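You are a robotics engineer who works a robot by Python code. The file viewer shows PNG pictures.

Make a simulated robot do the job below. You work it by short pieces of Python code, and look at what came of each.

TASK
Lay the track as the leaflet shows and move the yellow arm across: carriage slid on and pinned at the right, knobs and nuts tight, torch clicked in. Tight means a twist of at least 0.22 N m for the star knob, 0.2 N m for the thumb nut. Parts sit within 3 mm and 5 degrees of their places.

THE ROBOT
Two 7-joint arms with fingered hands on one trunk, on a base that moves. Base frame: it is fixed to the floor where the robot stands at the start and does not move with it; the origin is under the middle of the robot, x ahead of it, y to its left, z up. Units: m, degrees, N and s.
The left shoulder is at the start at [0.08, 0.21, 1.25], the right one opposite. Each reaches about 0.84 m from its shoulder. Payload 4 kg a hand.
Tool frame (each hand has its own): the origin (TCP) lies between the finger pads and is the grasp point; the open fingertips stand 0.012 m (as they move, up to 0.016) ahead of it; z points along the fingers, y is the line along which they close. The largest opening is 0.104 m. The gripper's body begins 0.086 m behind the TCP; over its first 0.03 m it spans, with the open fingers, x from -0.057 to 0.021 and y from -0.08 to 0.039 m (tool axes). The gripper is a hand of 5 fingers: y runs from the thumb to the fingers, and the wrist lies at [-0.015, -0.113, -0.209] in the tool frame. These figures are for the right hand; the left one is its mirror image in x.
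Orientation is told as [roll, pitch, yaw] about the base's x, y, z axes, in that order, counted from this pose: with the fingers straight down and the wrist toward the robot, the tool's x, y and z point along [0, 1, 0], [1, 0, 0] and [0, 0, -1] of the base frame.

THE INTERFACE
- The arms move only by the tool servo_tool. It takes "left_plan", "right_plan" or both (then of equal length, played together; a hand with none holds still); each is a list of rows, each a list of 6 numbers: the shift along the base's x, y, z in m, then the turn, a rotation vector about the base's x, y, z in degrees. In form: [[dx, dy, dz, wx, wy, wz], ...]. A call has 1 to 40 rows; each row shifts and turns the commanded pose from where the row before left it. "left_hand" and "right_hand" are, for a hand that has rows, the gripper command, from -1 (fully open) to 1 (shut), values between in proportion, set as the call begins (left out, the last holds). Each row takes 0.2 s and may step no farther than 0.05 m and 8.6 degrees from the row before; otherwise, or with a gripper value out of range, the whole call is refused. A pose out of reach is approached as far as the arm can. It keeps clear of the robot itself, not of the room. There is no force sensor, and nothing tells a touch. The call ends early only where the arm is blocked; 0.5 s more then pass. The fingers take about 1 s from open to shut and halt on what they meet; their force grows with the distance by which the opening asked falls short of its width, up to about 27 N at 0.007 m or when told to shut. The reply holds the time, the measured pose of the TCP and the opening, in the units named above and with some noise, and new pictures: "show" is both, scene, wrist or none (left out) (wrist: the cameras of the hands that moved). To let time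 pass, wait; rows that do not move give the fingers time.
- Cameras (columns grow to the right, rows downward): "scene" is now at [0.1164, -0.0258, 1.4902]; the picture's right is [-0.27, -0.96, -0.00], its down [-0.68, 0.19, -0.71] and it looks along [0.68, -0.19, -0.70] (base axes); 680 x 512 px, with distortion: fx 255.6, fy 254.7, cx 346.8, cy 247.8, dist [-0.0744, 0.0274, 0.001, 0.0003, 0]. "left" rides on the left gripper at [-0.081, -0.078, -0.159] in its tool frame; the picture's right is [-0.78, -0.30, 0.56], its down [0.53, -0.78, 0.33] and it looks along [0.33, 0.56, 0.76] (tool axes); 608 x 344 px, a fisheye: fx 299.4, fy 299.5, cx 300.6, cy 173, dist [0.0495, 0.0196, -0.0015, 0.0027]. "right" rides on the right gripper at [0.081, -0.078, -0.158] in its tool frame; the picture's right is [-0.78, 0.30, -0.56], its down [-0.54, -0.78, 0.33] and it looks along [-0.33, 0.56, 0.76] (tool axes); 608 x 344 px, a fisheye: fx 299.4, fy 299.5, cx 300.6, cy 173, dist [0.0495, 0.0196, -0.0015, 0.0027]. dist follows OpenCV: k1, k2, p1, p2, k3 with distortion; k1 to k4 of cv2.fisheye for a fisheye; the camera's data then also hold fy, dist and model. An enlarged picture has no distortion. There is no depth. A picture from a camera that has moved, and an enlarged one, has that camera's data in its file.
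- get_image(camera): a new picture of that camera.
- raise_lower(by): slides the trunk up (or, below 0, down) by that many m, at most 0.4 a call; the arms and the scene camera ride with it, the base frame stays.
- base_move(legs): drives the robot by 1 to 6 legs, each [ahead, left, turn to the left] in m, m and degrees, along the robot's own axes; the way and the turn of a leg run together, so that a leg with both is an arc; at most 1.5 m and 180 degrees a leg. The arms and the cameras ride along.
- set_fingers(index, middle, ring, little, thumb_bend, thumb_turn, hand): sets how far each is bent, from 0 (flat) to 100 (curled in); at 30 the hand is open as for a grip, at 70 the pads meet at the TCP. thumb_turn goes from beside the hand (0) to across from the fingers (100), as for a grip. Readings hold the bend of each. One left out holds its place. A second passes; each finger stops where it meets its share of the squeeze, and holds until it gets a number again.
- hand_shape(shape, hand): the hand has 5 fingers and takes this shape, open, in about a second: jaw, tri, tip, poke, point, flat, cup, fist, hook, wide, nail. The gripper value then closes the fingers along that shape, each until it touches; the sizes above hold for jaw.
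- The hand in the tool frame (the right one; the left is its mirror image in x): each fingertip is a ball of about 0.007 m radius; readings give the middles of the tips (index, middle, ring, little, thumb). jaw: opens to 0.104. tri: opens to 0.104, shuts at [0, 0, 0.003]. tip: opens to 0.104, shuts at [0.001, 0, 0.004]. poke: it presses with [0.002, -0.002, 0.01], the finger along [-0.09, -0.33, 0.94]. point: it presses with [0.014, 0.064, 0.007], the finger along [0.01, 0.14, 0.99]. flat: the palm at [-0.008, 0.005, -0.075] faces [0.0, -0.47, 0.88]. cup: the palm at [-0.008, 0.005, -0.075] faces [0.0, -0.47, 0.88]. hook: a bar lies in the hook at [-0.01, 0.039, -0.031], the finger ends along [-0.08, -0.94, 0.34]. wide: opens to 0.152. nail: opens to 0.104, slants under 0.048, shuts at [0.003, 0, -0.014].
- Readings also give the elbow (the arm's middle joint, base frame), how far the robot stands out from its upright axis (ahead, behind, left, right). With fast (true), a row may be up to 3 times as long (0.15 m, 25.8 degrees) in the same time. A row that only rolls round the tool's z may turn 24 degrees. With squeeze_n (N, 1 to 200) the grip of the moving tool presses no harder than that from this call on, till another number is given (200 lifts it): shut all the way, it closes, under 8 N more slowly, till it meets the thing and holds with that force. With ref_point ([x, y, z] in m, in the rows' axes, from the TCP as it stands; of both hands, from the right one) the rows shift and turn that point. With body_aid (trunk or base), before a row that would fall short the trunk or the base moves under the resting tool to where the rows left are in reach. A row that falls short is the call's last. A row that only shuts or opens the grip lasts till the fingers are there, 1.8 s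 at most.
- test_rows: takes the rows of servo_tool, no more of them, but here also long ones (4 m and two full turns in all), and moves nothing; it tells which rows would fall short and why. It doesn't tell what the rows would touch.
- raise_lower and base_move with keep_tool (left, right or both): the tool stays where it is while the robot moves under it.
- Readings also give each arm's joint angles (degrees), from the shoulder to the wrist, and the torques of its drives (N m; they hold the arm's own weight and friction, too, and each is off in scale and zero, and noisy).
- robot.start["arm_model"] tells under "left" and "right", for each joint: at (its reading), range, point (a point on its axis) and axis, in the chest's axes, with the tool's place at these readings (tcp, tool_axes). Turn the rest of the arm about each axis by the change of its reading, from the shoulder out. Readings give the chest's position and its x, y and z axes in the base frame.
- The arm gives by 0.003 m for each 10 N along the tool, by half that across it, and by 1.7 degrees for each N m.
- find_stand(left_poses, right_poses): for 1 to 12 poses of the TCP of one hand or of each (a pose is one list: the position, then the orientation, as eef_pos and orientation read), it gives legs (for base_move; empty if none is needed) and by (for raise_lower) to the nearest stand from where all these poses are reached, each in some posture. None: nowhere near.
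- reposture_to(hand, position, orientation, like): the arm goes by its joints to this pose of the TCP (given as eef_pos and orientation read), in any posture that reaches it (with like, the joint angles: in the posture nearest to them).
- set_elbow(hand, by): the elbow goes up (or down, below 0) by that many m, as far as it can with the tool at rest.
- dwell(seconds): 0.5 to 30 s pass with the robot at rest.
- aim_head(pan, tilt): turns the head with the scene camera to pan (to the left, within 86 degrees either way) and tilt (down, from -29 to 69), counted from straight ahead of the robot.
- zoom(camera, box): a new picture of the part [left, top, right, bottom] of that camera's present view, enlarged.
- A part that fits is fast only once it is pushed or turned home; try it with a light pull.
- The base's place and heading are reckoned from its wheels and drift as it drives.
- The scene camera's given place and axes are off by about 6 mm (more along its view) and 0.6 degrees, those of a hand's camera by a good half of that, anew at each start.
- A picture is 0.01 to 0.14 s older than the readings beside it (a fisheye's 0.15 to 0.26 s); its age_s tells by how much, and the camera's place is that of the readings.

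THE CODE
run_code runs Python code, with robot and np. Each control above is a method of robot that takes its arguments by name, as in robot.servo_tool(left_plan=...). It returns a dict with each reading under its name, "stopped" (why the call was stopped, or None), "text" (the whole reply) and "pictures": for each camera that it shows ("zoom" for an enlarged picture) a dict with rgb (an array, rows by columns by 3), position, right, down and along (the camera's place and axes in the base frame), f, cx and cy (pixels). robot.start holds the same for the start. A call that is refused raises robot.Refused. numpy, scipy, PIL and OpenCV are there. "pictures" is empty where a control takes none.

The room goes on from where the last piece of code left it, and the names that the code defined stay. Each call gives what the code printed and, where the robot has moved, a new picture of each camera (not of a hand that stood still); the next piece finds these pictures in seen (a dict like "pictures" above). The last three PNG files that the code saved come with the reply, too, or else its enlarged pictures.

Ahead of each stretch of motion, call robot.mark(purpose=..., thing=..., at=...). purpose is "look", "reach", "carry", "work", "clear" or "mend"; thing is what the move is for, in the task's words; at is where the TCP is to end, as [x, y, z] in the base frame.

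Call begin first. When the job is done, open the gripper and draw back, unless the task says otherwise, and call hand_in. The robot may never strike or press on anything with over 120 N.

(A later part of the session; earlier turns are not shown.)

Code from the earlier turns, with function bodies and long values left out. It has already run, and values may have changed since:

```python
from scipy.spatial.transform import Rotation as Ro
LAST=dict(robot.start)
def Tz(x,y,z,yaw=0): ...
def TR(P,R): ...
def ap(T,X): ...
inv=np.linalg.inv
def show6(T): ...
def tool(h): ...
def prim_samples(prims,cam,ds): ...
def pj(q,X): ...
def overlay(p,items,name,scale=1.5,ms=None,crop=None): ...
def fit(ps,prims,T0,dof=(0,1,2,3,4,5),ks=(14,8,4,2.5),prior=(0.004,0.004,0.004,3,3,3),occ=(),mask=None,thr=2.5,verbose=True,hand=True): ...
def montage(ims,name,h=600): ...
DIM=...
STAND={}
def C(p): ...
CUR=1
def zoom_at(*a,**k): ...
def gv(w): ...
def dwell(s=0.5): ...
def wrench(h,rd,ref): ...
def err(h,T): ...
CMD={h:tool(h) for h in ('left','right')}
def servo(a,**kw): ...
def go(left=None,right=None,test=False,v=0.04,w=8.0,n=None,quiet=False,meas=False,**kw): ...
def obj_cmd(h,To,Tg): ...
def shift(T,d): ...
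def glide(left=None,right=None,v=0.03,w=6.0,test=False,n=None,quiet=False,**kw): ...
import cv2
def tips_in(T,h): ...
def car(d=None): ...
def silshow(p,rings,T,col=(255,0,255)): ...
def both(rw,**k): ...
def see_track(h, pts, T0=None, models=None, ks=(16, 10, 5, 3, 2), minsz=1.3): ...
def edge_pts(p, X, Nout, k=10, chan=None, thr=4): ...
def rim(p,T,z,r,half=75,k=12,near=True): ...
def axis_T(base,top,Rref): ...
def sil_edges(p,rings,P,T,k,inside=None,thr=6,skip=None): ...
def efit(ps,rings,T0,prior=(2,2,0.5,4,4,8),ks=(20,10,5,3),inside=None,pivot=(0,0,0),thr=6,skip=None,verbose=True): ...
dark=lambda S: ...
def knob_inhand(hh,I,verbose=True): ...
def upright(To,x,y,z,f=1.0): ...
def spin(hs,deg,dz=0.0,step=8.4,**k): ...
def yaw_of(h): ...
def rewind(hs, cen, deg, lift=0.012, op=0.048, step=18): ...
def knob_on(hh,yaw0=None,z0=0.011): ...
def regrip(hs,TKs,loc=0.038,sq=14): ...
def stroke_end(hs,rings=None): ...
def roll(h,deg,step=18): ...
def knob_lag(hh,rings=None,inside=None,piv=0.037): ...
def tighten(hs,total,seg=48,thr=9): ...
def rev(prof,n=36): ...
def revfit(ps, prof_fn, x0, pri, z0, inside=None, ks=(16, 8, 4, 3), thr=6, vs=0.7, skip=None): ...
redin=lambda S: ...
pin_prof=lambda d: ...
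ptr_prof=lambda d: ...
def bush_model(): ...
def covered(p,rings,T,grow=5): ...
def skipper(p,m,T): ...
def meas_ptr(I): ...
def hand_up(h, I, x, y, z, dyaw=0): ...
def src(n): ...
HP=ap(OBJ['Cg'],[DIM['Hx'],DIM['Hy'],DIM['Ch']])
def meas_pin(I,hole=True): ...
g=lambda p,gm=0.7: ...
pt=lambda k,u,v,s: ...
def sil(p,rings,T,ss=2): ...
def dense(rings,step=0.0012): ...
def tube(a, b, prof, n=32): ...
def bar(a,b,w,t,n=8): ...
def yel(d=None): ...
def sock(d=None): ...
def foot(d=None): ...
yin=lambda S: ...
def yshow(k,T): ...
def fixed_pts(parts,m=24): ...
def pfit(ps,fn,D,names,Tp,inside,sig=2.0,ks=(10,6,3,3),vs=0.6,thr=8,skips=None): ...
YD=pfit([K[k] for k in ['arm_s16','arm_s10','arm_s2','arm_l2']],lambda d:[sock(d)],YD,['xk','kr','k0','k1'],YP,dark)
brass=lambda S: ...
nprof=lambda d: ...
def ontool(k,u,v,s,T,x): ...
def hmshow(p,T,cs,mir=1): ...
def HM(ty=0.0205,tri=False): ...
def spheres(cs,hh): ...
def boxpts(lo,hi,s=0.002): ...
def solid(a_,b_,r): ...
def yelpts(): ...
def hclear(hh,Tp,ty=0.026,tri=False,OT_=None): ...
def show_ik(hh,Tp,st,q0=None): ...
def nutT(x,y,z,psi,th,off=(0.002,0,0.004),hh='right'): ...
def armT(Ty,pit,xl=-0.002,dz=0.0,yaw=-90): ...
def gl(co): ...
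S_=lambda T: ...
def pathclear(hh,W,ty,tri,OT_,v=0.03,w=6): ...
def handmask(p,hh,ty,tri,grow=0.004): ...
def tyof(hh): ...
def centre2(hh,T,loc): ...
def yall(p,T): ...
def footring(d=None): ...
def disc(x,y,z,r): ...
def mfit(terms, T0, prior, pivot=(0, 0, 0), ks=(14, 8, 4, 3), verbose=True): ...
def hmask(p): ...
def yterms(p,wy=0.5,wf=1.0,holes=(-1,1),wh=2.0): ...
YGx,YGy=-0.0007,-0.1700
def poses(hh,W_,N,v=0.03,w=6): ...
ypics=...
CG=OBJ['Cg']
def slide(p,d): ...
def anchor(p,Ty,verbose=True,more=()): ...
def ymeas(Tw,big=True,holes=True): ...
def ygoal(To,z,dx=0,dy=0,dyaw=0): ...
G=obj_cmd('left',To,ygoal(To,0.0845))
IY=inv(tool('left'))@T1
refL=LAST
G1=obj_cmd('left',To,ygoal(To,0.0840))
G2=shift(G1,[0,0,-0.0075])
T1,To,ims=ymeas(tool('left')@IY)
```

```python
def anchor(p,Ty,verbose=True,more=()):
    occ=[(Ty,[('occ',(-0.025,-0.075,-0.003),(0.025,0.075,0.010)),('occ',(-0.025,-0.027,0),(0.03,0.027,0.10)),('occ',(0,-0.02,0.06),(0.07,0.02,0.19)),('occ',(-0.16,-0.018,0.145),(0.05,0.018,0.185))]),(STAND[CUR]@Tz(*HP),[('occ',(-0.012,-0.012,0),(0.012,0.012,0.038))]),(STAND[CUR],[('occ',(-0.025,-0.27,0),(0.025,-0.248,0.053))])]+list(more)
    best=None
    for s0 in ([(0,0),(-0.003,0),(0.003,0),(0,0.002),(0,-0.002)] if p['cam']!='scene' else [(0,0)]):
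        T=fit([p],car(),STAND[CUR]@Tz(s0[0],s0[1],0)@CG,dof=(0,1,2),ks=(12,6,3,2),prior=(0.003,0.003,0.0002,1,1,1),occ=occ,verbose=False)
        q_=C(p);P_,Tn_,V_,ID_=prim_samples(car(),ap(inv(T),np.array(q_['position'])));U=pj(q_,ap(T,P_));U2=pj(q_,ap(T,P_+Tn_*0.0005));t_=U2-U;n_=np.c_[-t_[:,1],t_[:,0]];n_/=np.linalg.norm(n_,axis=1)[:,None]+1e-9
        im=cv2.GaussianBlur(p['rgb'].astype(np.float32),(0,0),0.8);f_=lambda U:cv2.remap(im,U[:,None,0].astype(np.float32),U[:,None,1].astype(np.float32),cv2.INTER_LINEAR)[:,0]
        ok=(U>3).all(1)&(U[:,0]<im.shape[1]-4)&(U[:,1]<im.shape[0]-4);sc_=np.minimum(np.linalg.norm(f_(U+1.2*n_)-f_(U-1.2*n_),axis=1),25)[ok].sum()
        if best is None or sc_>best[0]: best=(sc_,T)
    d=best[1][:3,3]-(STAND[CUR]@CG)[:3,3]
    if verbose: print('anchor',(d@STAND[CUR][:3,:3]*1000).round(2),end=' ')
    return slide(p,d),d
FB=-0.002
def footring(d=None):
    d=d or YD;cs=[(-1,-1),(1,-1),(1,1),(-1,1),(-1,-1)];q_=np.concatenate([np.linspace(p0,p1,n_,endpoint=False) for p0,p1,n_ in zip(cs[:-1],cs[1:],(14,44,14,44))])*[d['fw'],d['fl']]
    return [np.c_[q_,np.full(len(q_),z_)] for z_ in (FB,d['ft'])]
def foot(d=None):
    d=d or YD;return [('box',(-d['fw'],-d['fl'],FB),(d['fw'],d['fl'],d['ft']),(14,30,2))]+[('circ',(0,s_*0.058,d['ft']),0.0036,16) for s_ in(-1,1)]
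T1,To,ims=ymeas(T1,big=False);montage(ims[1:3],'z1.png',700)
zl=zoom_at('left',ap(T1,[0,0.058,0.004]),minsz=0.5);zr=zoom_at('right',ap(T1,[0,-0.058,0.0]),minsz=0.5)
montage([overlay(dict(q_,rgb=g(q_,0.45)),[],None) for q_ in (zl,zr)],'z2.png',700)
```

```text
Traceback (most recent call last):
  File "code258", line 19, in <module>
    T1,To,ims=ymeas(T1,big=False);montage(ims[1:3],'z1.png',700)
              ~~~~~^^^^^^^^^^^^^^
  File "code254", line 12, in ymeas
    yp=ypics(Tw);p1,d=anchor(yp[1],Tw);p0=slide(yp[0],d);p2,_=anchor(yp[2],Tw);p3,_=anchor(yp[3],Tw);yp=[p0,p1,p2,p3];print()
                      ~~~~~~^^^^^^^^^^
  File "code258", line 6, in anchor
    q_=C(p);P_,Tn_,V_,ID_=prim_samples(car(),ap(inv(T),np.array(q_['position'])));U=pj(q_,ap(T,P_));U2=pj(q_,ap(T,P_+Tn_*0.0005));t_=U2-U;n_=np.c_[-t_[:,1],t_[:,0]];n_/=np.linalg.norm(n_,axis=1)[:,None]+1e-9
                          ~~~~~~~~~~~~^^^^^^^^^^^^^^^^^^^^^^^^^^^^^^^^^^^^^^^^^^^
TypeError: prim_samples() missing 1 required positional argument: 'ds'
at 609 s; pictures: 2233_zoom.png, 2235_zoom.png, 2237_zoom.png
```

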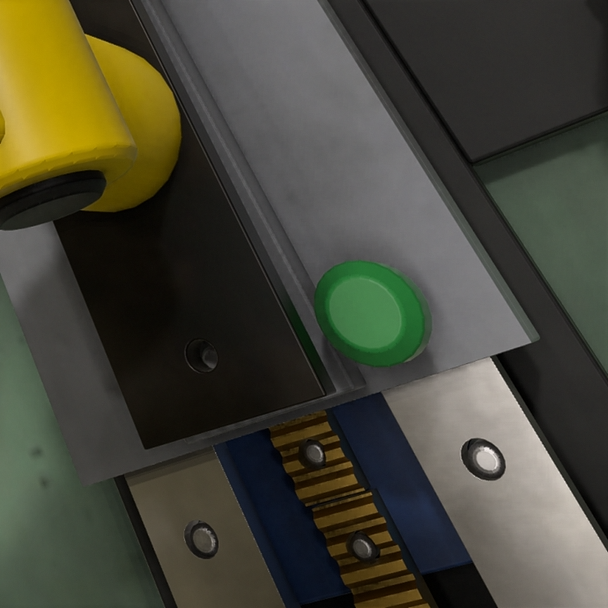

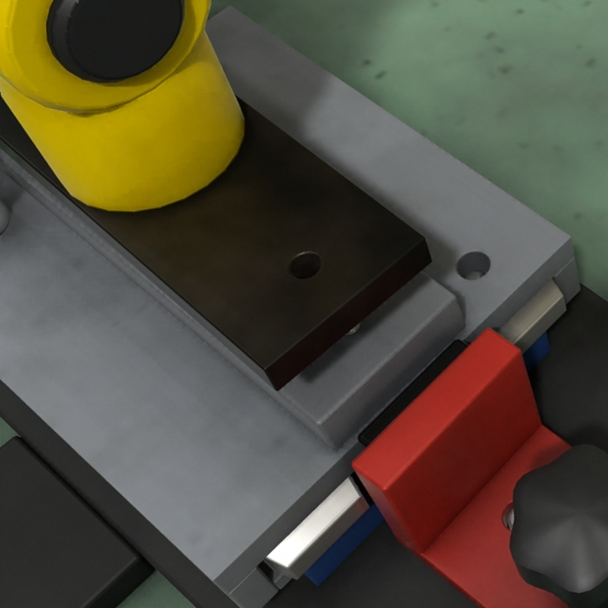

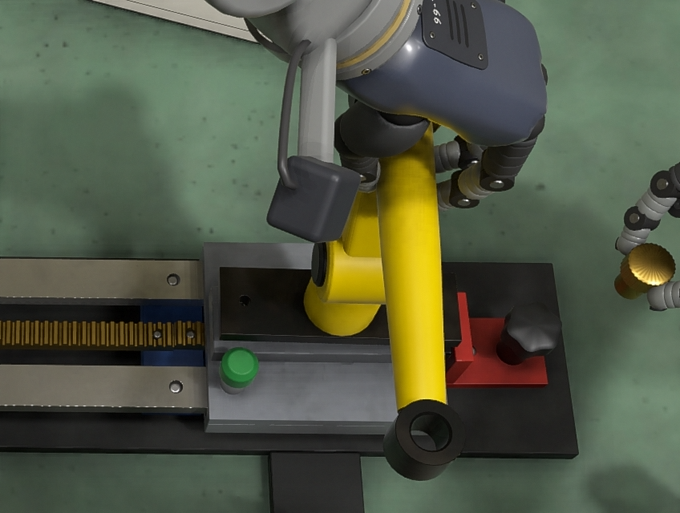

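```python
_ps=prim_samples
def anchor(p,Ty,verbose=True,more=()):
    occ=[(Ty,[('occ',(-0.025,-0.075,-0.003),(0.025,0.075,0.010)),('occ',(-0.025,-0.027,0),(0.03,0.027,0.10)),('occ',(0,-0.02,0.06),(0.07,0.02,0.19)),('occ',(-0.16,-0.018,0.145),(0.05,0.018,0.185))]),(STAND[CUR]@Tz(*HP),[('occ',(-0.012,-0.012,0),(0.012,0.012,0.038))]),(STAND[CUR],[('occ',(-0.025,-0.27,0),(0.025,-0.248,0.053))])]+list(more)
    best=None
    for s0 in ([(0,0),(-0.003,0),(0.003,0),(0,0.002),(0,-0.002)] if p['cam']!='scene' else [(0,0)]):
        T=fit([p],car(),STAND[CUR]@Tz(s0[0],s0[1],0)@CG,dof=(0,1,2),ks=(12,6,3,2),prior=(0.003,0.003,0.0002,1,1,1),occ=occ,verbose=False)
        q_=C(p);o_=prim_samples(car(),ap(inv(T),np.array(q_['position'])),0.002);P_,Tn_=o_[0],o_[1];U=pj(q_,ap(T,P_));U2=pj(q_,ap(T,P_+Tn_*0.0005));t_=U2-U;n_=np.c_[-t_[:,1],t_[:,0]];n_/=np.linalg.norm(n_,axis=1)[:,None]+1e-9
        im=cv2.GaussianBlur(p['rgb'].astype(np.float32),(0,0),0.8);f_=lambda U:cv2.remap(im,U[:,None,0].astype(np.float32),U[:,None,1].astype(np.float32),cv2.INTER_LINEAR)[:,0]
        ok=(U>3).all(1)&(U[:,0]<im.shape[1]-4)&(U[:,1]<im.shape[0]-4)&o_[2].astype(bool);sc_=np.minimum(np.linalg.norm(f_(U+1.2*n_)-f_(U-1.2*n_),axis=1),25)[ok].sum()
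        if best is None or sc_>best[0]: best=(sc_,T)
    d=best[1][:3,3]-(STAND[CUR]@CG)[:3,3]
    if verbose: print('anchor',(d@STAND[CUR][:3,:3]*1000).round(2),end=' ')
    return slide(p,d),d
T1,To,ims=ymeas(T1,big=False);montage(ims[1:3],'z1.png',700)
zl=zoom_at('left',ap(T1,[0,0.058,0.004]),minsz=0.5);zr=zoom_at('right',ap(T1,[0,-0.058,0.0]),minsz=0.5)
montage([g(q_,0.45) for q_ in (zl,zr)],'z2.png',700)
```

```text
anchor [-2.1  -0.55 -0.12] anchor [-1.05 -0.71 -0.12] anchor [-0.18 -0.46  0.06] 
mfit [(85, 0.7), (18, 9.8), (59, 0.5), (143, 0.3), (30, 0.5), (74, 1.0), (139, 0.5), (26, 0.5), (115, 4.4), (22, 3.8), (99, 0.1)] moved [ 5.81 -1.7   0.28  0.57  1.99  0.02]
pose [-3.08, -170.73, 85.01, 0.87, 1.61, -0.71] holes off (left,right) [[-1.6, -0.7, 26.3], [-3.0, -0.7, 24.5]]
at 609 s; pictures: z1.png, z2.png
```

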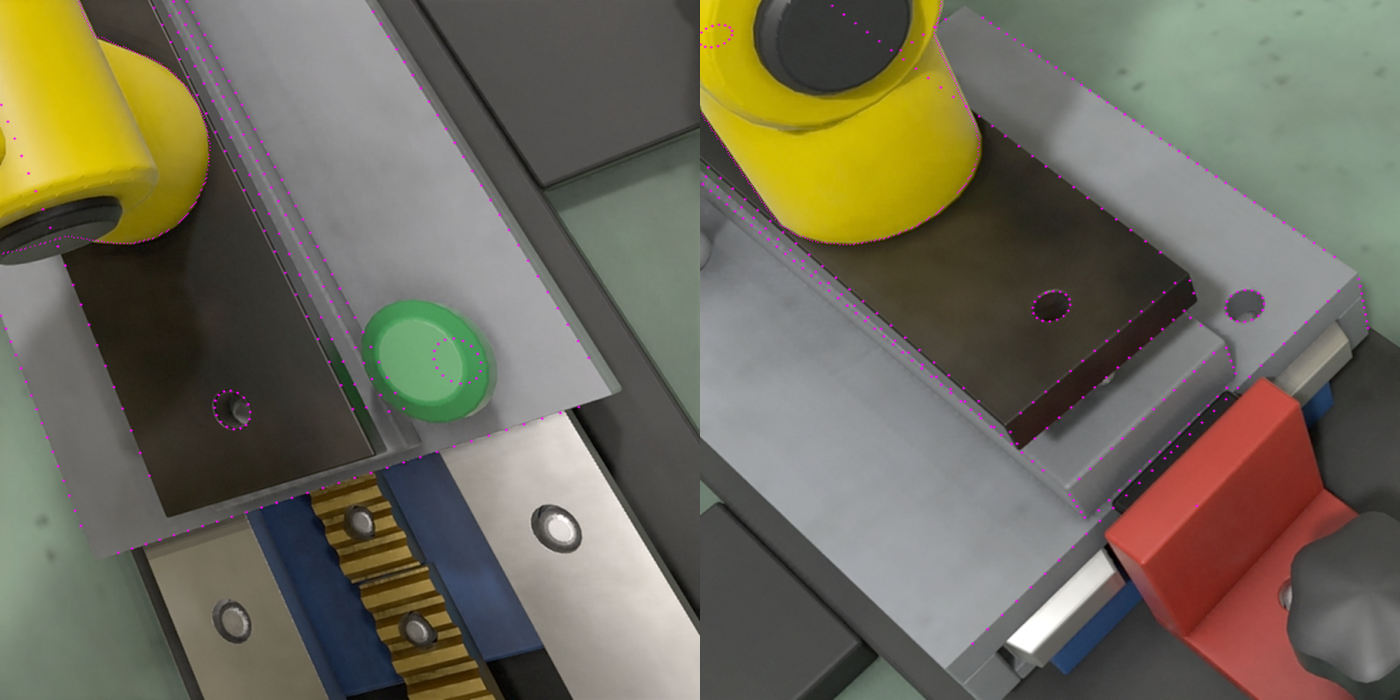

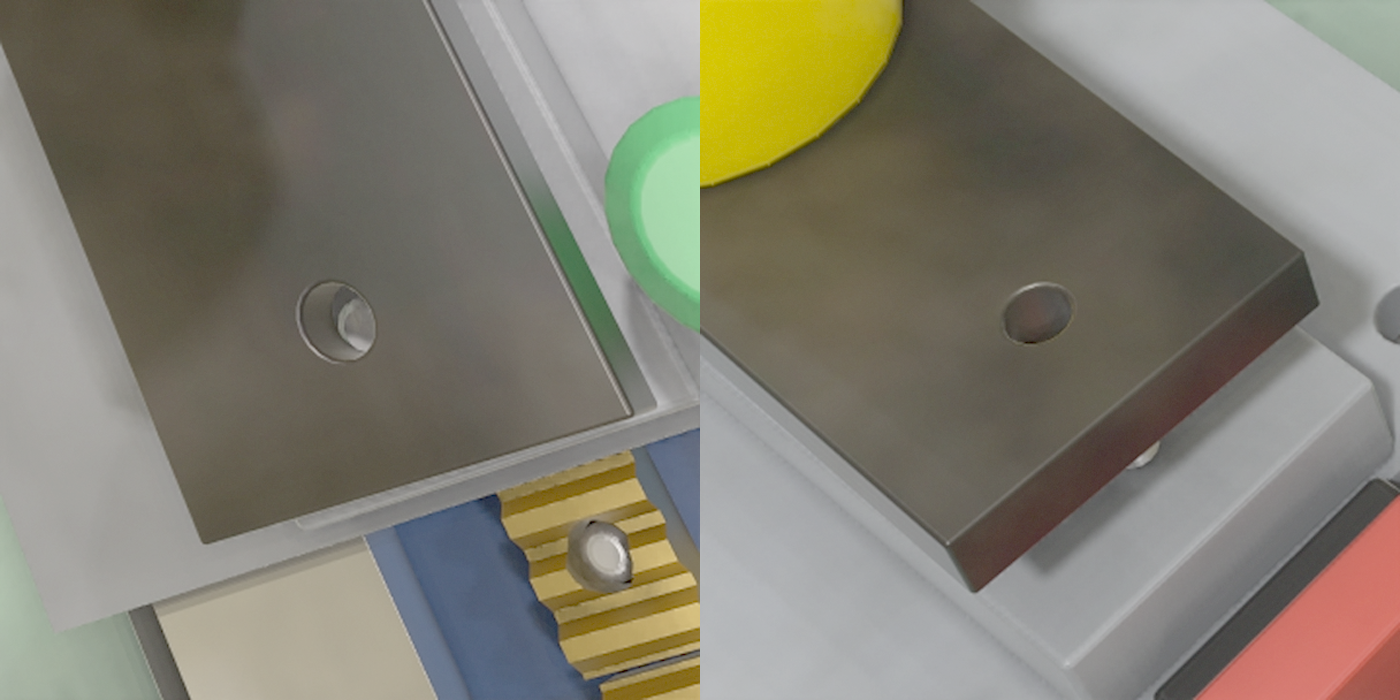

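```python
robot.mark(purpose='mend',thing='yellow arm',at=shift(CMD['left'],[0.002,0,0.009])[:3,3].tolist())
G1=shift(CMD['left'],[0,0,0.009]);G2=shift(G1,[0.0012,0.0005,0])
go(left=[G1,G2],v=0.002,w=0.5);dwell()
IY=inv(tool('left'))@T1;IY=inv(tool('left'))@shift(T1,[0.001,0,0.002])
print(LAST['left_fingertips'],err('left',CMD['left']),wrench('left',LAST,refL))
T1,To,ims=ymeas(tool('left')@IY);zl=zoom_at('left',ap(T1,[0,0.058,0.004]),minsz=0.5);montage(ims[1:3]+[g(zl,0.45)],'z1.png',600)
```

```text
left t 610.9 err [-0.97, -2.14, 2.58, 0.27, -0.27, -0.06] w 0.0167 q [-13.0, 101.4, -138.5, 80.0, -37.8, 9.1, 143.4] elbow [-0.04, 0.156, 0.673]
[[-0.0102, 0.015, 0.0044], [0.0112, 0.0146, 0.0039], [0.0262, -0.0056, -0.0653], [0.0372, -0.0061, -0.07], [-0.0003, -0.0217, 0.003]] [-0.24 -2.1   1.78  0.27 -0.27  0.04] (array([-1.23  ,  2.9522,  2.3567]), array([-0.7028,  0.3273, -0.1992]))
anchor [-1.34 -0.04  0.33] anchor [ 0.2   0.35 -0.24] anchor [-0.21 -0.49  0.04] 
mfit [(225, 0.5), (53, 1.5), (50, 1.0), (136, 0.4), (30, 0.5), (79, 0.9), (133, 0.8), (25, 0.3), (125, 0.5), (36, 1.7), (103, 0.5)] moved [-0.9  -0.54 -0.27  0.31 -0.36  0.04]
pose [-4.76, -173.15, 86.69, -0.65, 1.99, 2.48] holes off (left,right) [[-6.6, -3.2, 26.4], [-1.4, -3.0, 27.7]]
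at 611 s; pictures: scene, z1.png
```

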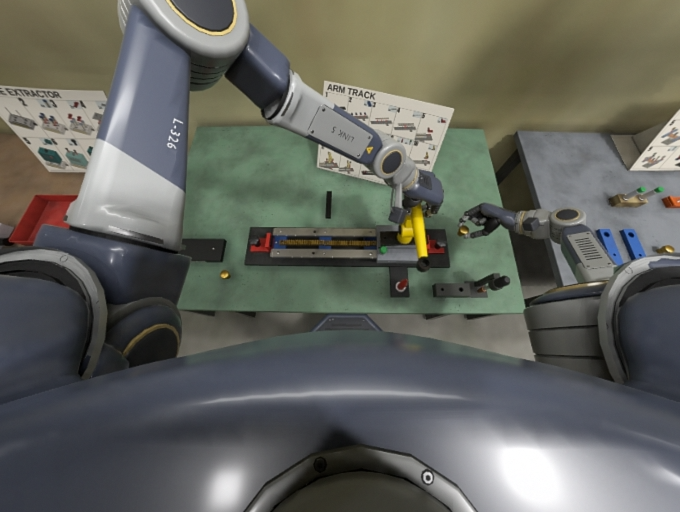

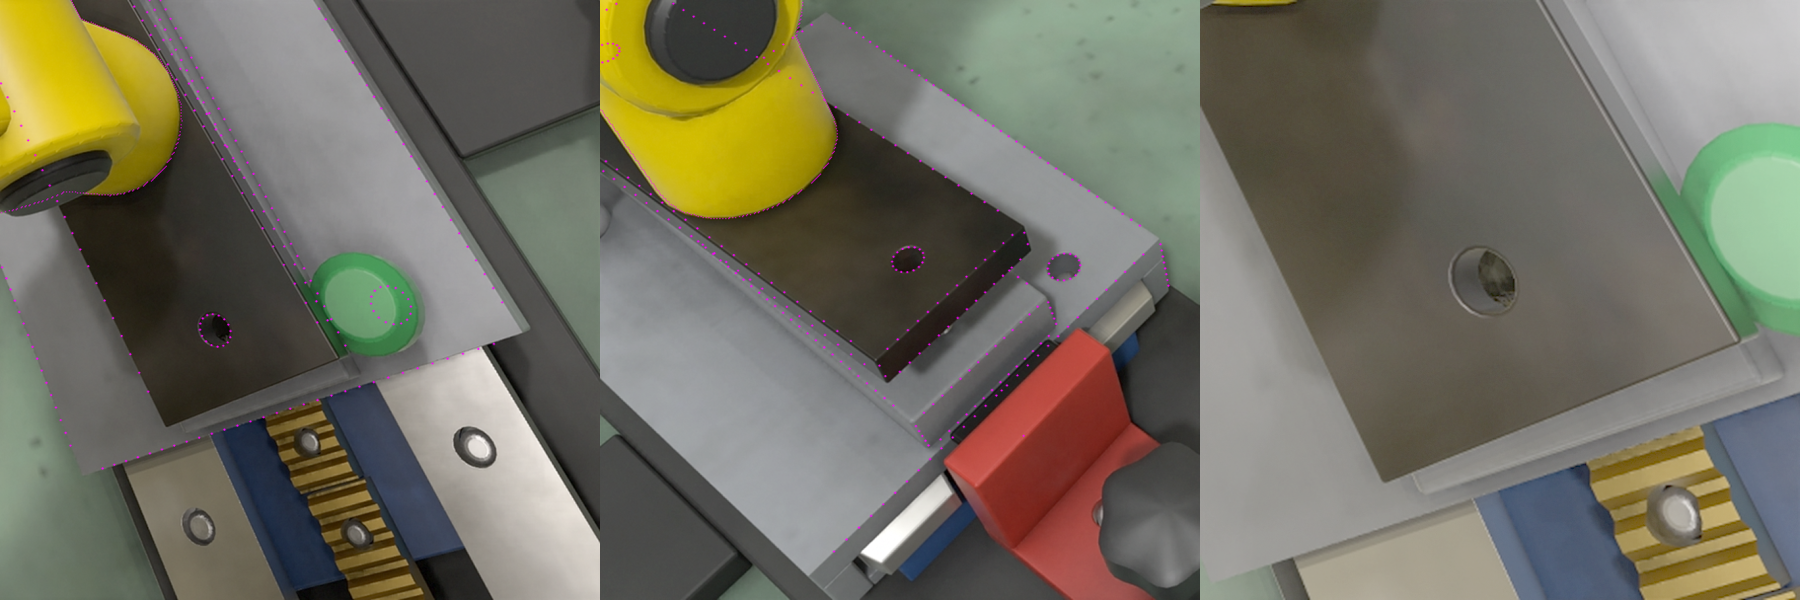

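```python
for i in range(2):
    dwell(0.7);print(LAST['t'],LAST['left_fingertips'],LAST['left_width'],err('left',CMD['left']))
    T1,To,ims=ymeas(T1)
montage(ims[1:3],'z1.png',500)
```

```text
612.1 [[-0.0102, 0.015, 0.0044], [0.0112, 0.0146, 0.0039], [0.0262, -0.0056, -0.0653], [0.0372, -0.0061, -0.07], [-0.0003, -0.0217, 0.003]] 0.0167 [-0.24 -2.1   1.68  0.27 -0.27  0.04]
anchor [-1.23 -0.1   0.26] anchor [ 0.28  0.08 -0.23] anchor [-0.3  -0.73  0.04] 
mfit [(227, 0.5), (36, 1.8), (57, 1.0), (142, 0.4), (28, 0.5), (79, 0.9), (131, 1.0), (28, 0.4), (126, 0.5), (33, 2.2), (107, 0.5)] moved [-1.03 -0.63 -0.43  0.36 -0.44  0.  ]
pose [-4.76, -173.12, 86.67, -0.68, 1.86, 2.48] holes off (left,right) [[-6.6, -3.1, 26.3], [-1.4, -3.0, 27.7]]
612.8 [[-0.0064, 0.0148, 0.0044], [0.012, 0.014, 0.0035], [0.0262, -0.0056, -0.0653], [0.0372, -0.0061, -0.07], [0.0001, -0.0218, 0.0034]] 0.0174 [-0.27 -2.    1.58  0.27 -0.27 -0.06]
anchor [-1.25 -0.08  0.21] anchor [ 0.27  0.1  -0.21] anchor [-0.22 -0.55  0.07] 
mfit [(228, 0.8), (26, 1.9), (60, 1.1), (147, 0.4), (28, 0.5), (74, 0.9), (133, 1.0), (29, 0.5), (24, 3.0), (22, 1.8), (81, 1.4)] moved [-1.96 -0.83 -0.39  0.43 -0.71  0.07]
pose [-4.72, -173.08, 86.68, -0.58, 1.68, 2.46] holes off (left,right) [[-6.5, -3.1, 26.5], [-1.4, -3.0, 27.6]]
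at 613 s; pictures: scene, z1.png
```

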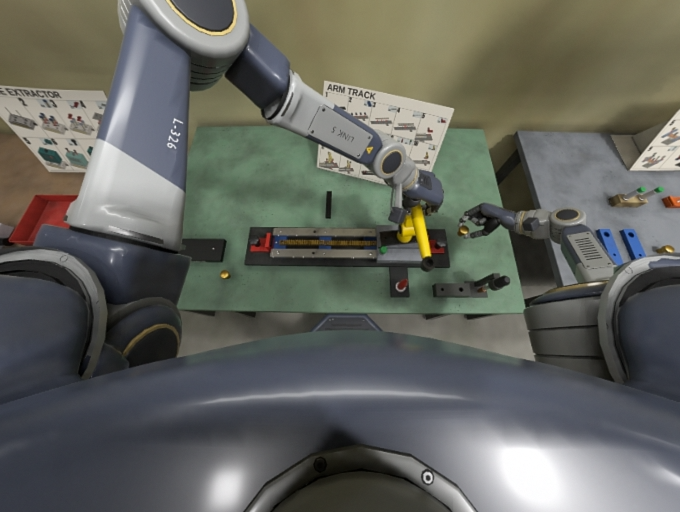

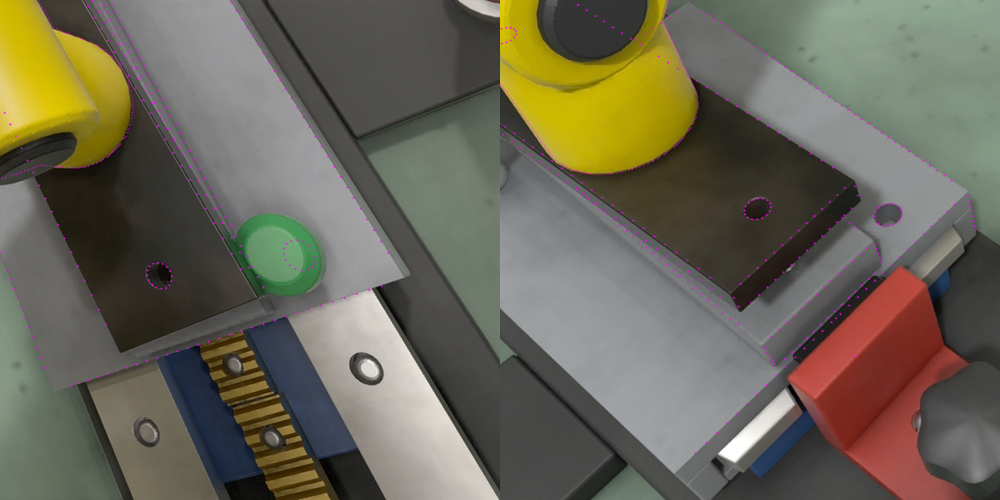

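```python
def quick(Tw):
    p=zoom_at('scene',ap(Tw,[[-0.15,0,0.17],[0.07,0,0.18],[0,-0.07,0],[0,0.07,0]]))
    T=mfit(yterms(p,wy=0.5,holes=()),Tw,(1.5,1.5,0.3,2,2,5),(0,0,0.165),ks=(30,16,8,4),verbose=False);return T,p
Tq=T1;qs=[]
for i in range(4):
    Tq,p=quick(Tq);qs.append(yall(p,Tq));print(LAST['t'],show6(inv(STAND[CUR])@Tq),[LAST['left_fingertips'][j] for j in(0,1,4)],LAST['left_width'])
    if i<3: dwell(0.5)
montage(qs,'z1.png',350)
```

```text
612.8 [-0.09, -174.41, 86.64, -1.06, 0.84, 7.0] [[-0.0064, 0.0148, 0.0044], [0.012, 0.014, 0.0035], [0.0001, -0.0218, 0.0034]] 0.0174
613.3 [1.52, -174.45, 86.65, -0.99, 0.37, 8.57] [[-0.0054, 0.0153, 0.0039], [0.012, 0.014, 0.0035], [-0.0009, -0.0205, 0.0024]] 0.0169
613.8 [-4.67, -169.67, 86.71, 0.68, 2.17, -0.99] [[-0.0088, 0.0143, 0.0044], [0.0092, 0.0165, 0.0055], [0.0019, -0.0208, 0.003]] 0.0152
614.4 [-6.74, -168.96, 86.76, 1.02, 3.01, -2.72] [[-0.0088, 0.0143, 0.0044], [0.008, 0.0158, 0.0048], [0.0034, -0.021, 0.003]] 0.0147
at 614 s; pictures: scene, z1.png
```

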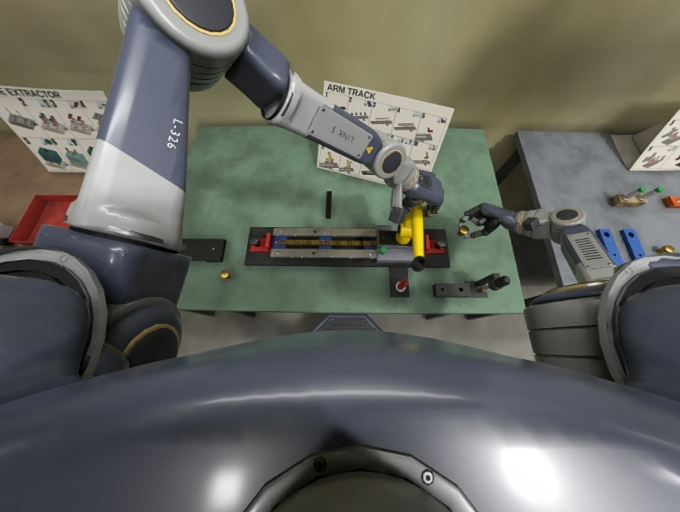

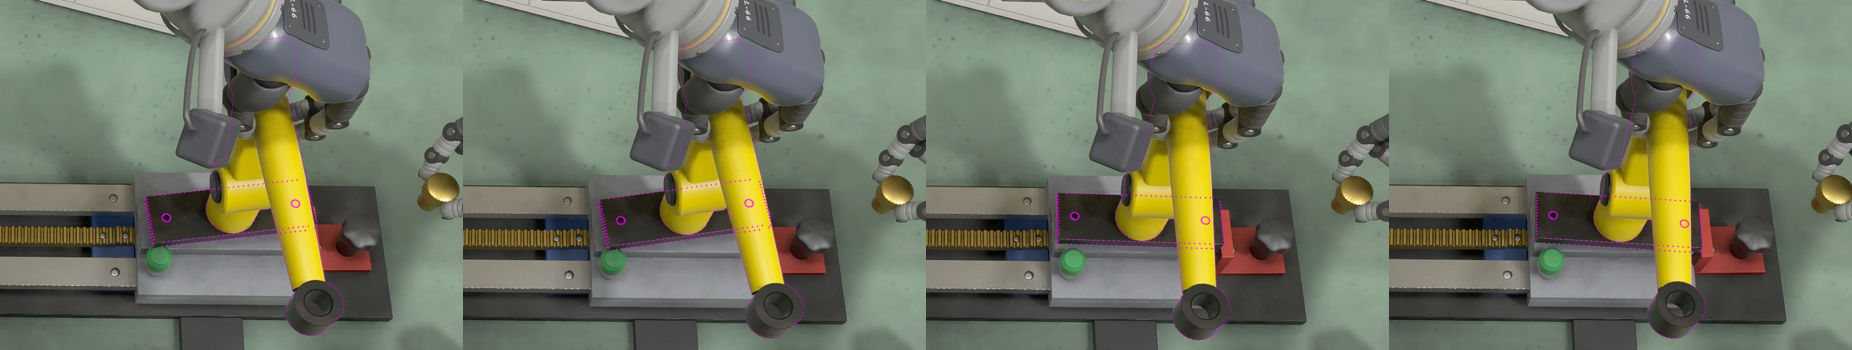

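```python
r=servo({'left_plan':[[0.]*6]},left_hand=gv(0.0180))
qs=[]
for i in range(4):
    Tq,p=quick(Tq);qs.append(yall(p,Tq));print(LAST['t'],show6(inv(STAND[CUR])@Tq),[LAST['left_fingertips'][j] for j in(0,1,4)],LAST['left_width'],err('left',CMD['left'])[:3])
    if i<3: dwell(0.5)
montage(qs,'z1.png',350)
```

```text
615.0 [-6.33, -171.56, 86.63, 0.04, 3.0, -2.91] [[-0.0091, 0.016, 0.0042], [0.0079, 0.0181, 0.005], [0.0035, -0.0241, 0.0028]] 0.0207 [-0.23 -2.73 -0.32]
615.6 [-6.3, -171.52, 86.56, 0.06, 2.92, -2.93] [[-0.0085, 0.0152, 0.0044], [0.009, 0.0155, 0.0042], [0.0024, -0.0225, 0.0031]] 0.0203 [-0.96 -2.45  0.08]
616.1 [-6.31, -171.64, 86.45, 0.03, 2.87, -2.94] [[-0.0085, 0.0152, 0.0044], [0.0077, 0.0158, 0.0048], [0.0024, -0.0225, 0.0031]] 0.0193 [-0.84 -2.51  0.18]
616.6 [-6.25, -171.63, 86.39, 0.04, 2.9, -2.9] [[-0.0085, 0.0152, 0.0044], [0.0094, 0.017, 0.005], [0.0024, -0.0225, 0.0031]] 0.0199 [-0.96 -2.45  0.28]
at 617 s; pictures: scene, left, z1.png
```

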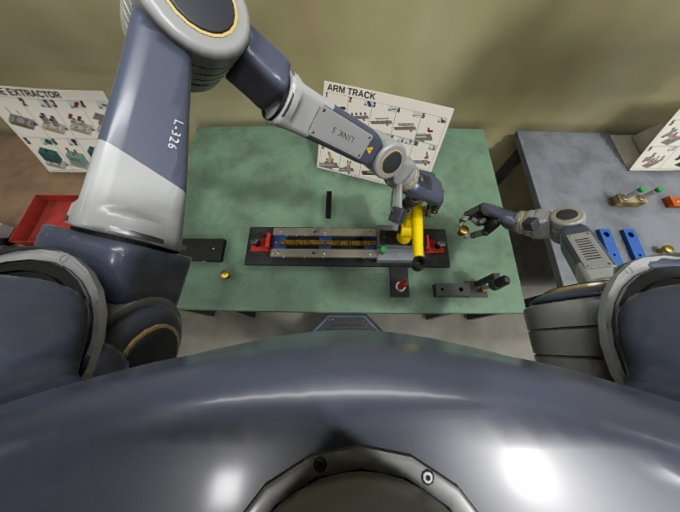

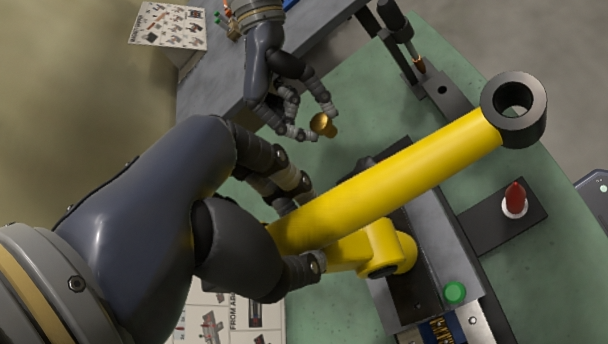

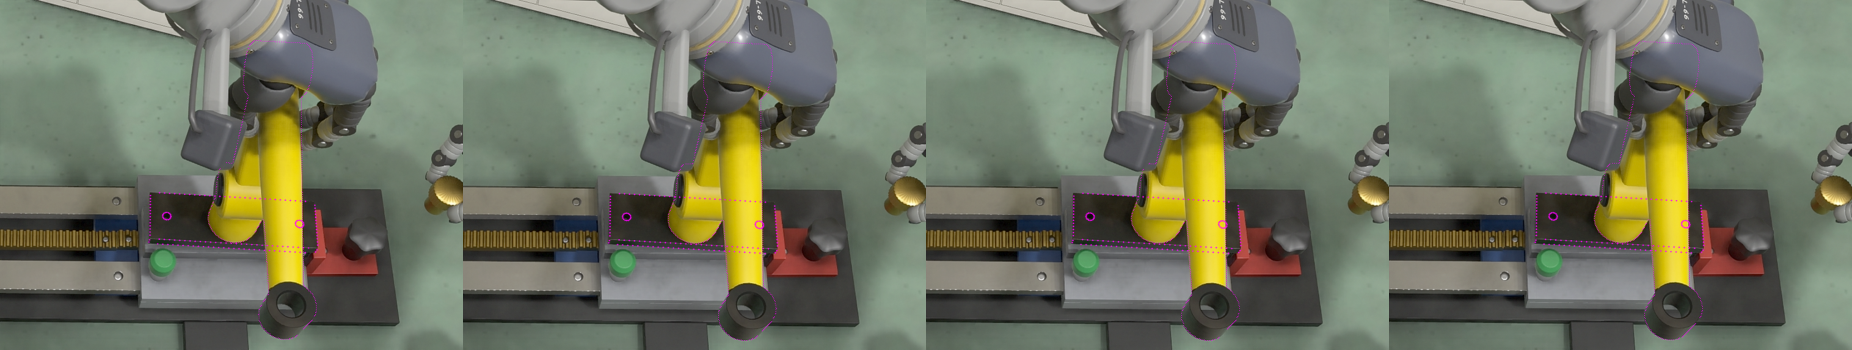

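```python
T1,To,ims=ymeas(Tq);print(wrench('left',LAST,refL));print(tips_in(T1,'left'));zl=zoom_at('left',ap(T1,[0,0.058,0.004]),minsz=0.5);montage(ims[1:3]+[g(zl,0.45)],'z1.png',600)
```

```text
anchor [-1.78  0.12  0.21] anchor [ 0.28  0.05 -0.16] anchor [-0.31 -0.59  0.04] 
mfit [(205, 0.5), (59, 2.1), (53, 0.5), (145, 0.6), (28, 0.4), (81, 1.1), (140, 1.1), (27, 0.5), (114, 0.4), (44, 2.2), (108, 0.1)] moved [-1.38 -0.23 -0.18  0.16 -0.44  0.18]
pose [-5.49, -170.9, 85.19, 0.26, 2.4, -2.89] holes off (left,right) [[-1.9, -0.9, 25.8], [-7.6, -0.8, 25.3]]
(array([-1.3842, -0.1246,  7.497 ]), array([-0.5231,  0.278 , -0.1541]))
[[ -9.9 -17.7 160.9]
 [  8.1 -18.  162.2]
 [ -2.2  20.8 162.2]]
at 617 s; pictures: z1.png
```

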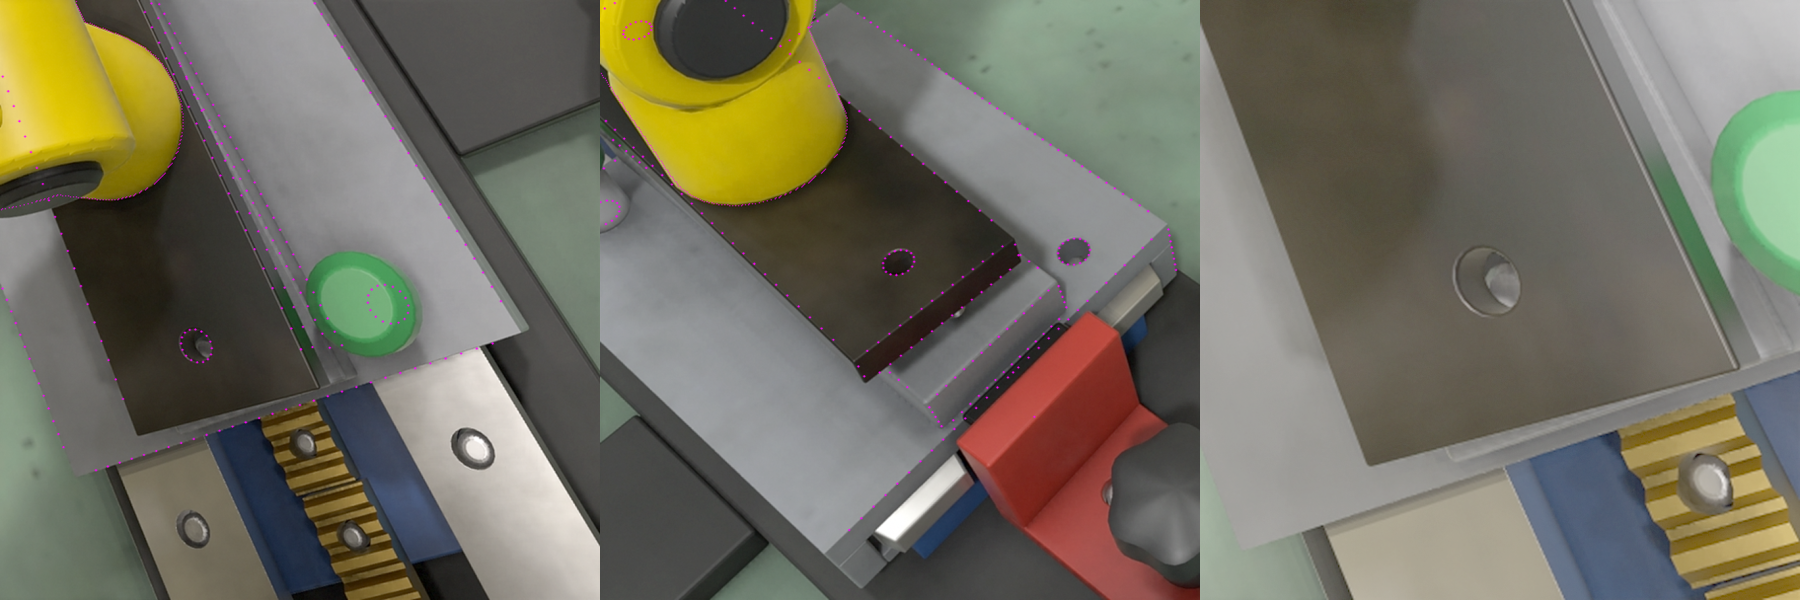

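```python
IY=inv(tool('left'))@T1
G1=shift(CMD['left'],[0,0,0.0045]);G2=shift(obj_cmd('left',To,ygoal(To,To[2,3])),[0,0,0.0045])
go(left=[G1,G2],v=0.0015,w=0.6);dwell()
print(wrench('left',LAST,refL),err('left',CMD['left']))
T1,To,ims=ymeas(tool('left')@IY);dwell();Tq,p=quick(T1);print(show6(inv(STAND[CUR])@Tq),LAST['left_width'])
T1,To,ims=ymeas(T1)
zl=zoom_at('left',ap(T1,[0,0.058,0.004]),minsz=0.5);montage(ims[1:3]+[g(zl,0.45)],'z1.png',600)
```

```text
left t 618.9 err [-0.24, -2.32, -1.62, -0.03, -0.08, -0.1] w 0.0184 q [-13.7, 102.7, -140.4, 80.5, -36.2, 7.2, 145.7] elbow [-0.041, 0.153, 0.681]
(array([-5.6501,  3.4715,  8.3216]), array([-0.3407, -1.1224,  0.835 ])) [ 0.21 -2.69 -1.42 -0.02 -0.18  0.  ]
anchor [-0.09 -0.57 -0.18] anchor [-0.44 -0.23  1.08] anchor [-0.25 -0.18  0.05] 
mfit [(206, 7.1), (26, 8.7), (49, 0.5), (146, 0.3), (24, 0.4), (72, 0.6), (135, 0.5), (24, 0.5), (116, 3.9), (41, 4.9), (106, 0.3)] moved [ 0.   -1.98  0.07  0.9   0.09  0.66]
pose [-4.58, -168.77, 85.69, 1.02, 4.27, 0.27] holes off (left,right) [[-4.1, 1.3, 27.1], [-3.5, 1.3, 25.0]]
[-4.8, -169.46, 85.69, 0.24, 4.32, -0.23] 0.0195
anchor [-0.88 -0.77 -0.29] anchor [ 0.17  0.21 -0.01] anchor [-0.26 -0.26  0.03] 
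mfit [(189, 7.0), (18, 8.8), (56, 0.8), (138, 0.2), (24, 0.5), (79, 0.4), (139, 1.1), (28, 0.4), (122, 3.5), (41, 4.3), (105, 0.4)] moved [-0.53 -2.19  0.2   0.92 -0.14  0.54]
pose [-4.68, -168.7, 85.71, 0.97, 4.13, 0.09] holes off (left,right) [[-4.0, 1.4, 27.1], [-3.8, 1.4, 25.1]]
at 620 s; pictures: scene, left, z1.png
```

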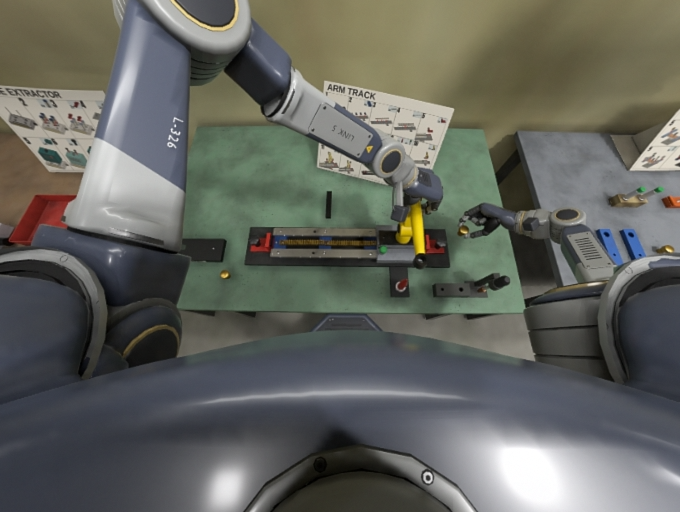

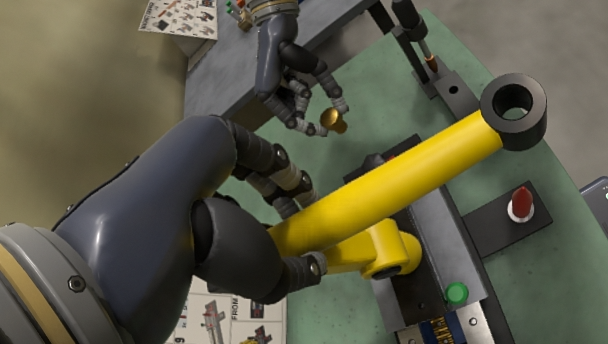

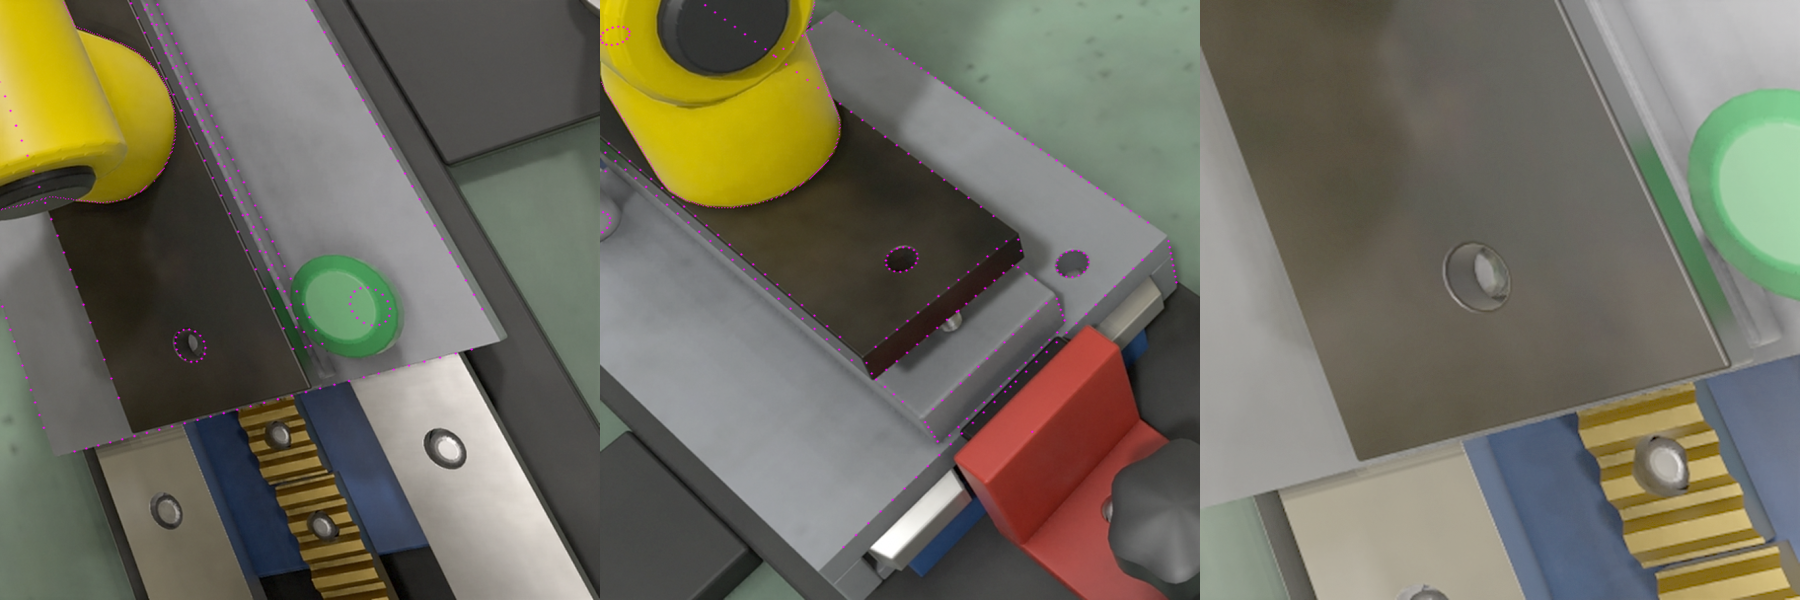

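```python
def ymeas(Tw,big=True,holes=True):
    yp=ypics(Tw);p1,d=anchor(yp[1],Tw);p0=slide(yp[0],d);p2,_=anchor(yp[2],Tw);p3,_=anchor(yp[3],Tw);yp=[p0,p1,p2,p3];print()
    T=Tw
    if big: T=mfit(yterms(p0,wf=0,holes=(),wy=0.3)+yterms(p2,wf=0.5,holes=())+yterms(p3,wf=0.5,holes=()),Tw,(4,4,2,3,3,3),(0,0,0.165),ks=(30,16,8),verbose=False)
    T=mfit(yterms(p0,wf=0,holes=(),wy=0.15)+yterms(p1,wy=0.2,holes=(1,) if holes else ())+yterms(p2,wy=0.2,holes=(-1,) if holes else ())+yterms(p3,wy=0.6,holes=()),T,(2,2,2,1.5,1.5,2),(0,0,0.08),ks=(8,4,3))
    To=inv(STAND[CUR])@T
    st_=[ap(CG,[s_*DIM['Sx'],0,DIM['Ph']]) for s_ in(1,-1)]
    print('pose',show6(To),'holes off (left,right)',[((ap(To,[0,s_*0.058,FB])-q_)*1000).round(1).tolist() for s_,q_ in zip((1,-1),st_)])
    ims=[overlay(dict(p_,rgb=silshow(dict(p_,rgb=g(p_)),yel()+[sock()],T)),[(foot(),T),(car(),STAND[CUR]@CG)],None) for p_ in yp]
    return T,To,ims
T1,To,ims=ymeas(T1);print(tips_in(T1,'left'),LAST['left_bend'])
zf=zoom_at('left',ap(T1,[0,0,0.165]),minsz=1.0);zs=zoom_at('scene',ap(T1,[0,0,0.165]))
montage([ims[0],ims[3]],'z1.png',650);montage([g(zf,0.6),g(zs,0.6)],'z2.png',600)
```

```text
anchor [-0.89 -0.71 -0.26] anchor [ 0.21  0.26 -0.11] anchor [-0.3  -0.26  0.05] 
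mfit [(195, 2.2), (24, 2.3), (53, 0.5), (136, 0.5), (24, 0.5), (83, 1.1), (136, 1.2), (26, 0.0), (122, 0.4), (39, 1.0), (110, 0.3)] moved [ 0.24 -0.22 -0.31  0.35  0.07  0.02]
pose [-4.59, -168.96, 85.38, 0.37, 4.3, -0.19] holes off (left,right) [[-3.8, 1.1, 24.1], [-4.1, 1.1, 23.3]]
[[-11.5 -18.8 163.7]
 [  6.  -19.4 165.6]
 [ -3.4  20.6 164.4]] [63.0, 62.0, 100.0, 100.0, 59.0, 100.0]
at 620 s; pictures: z1.png, z2.png
```

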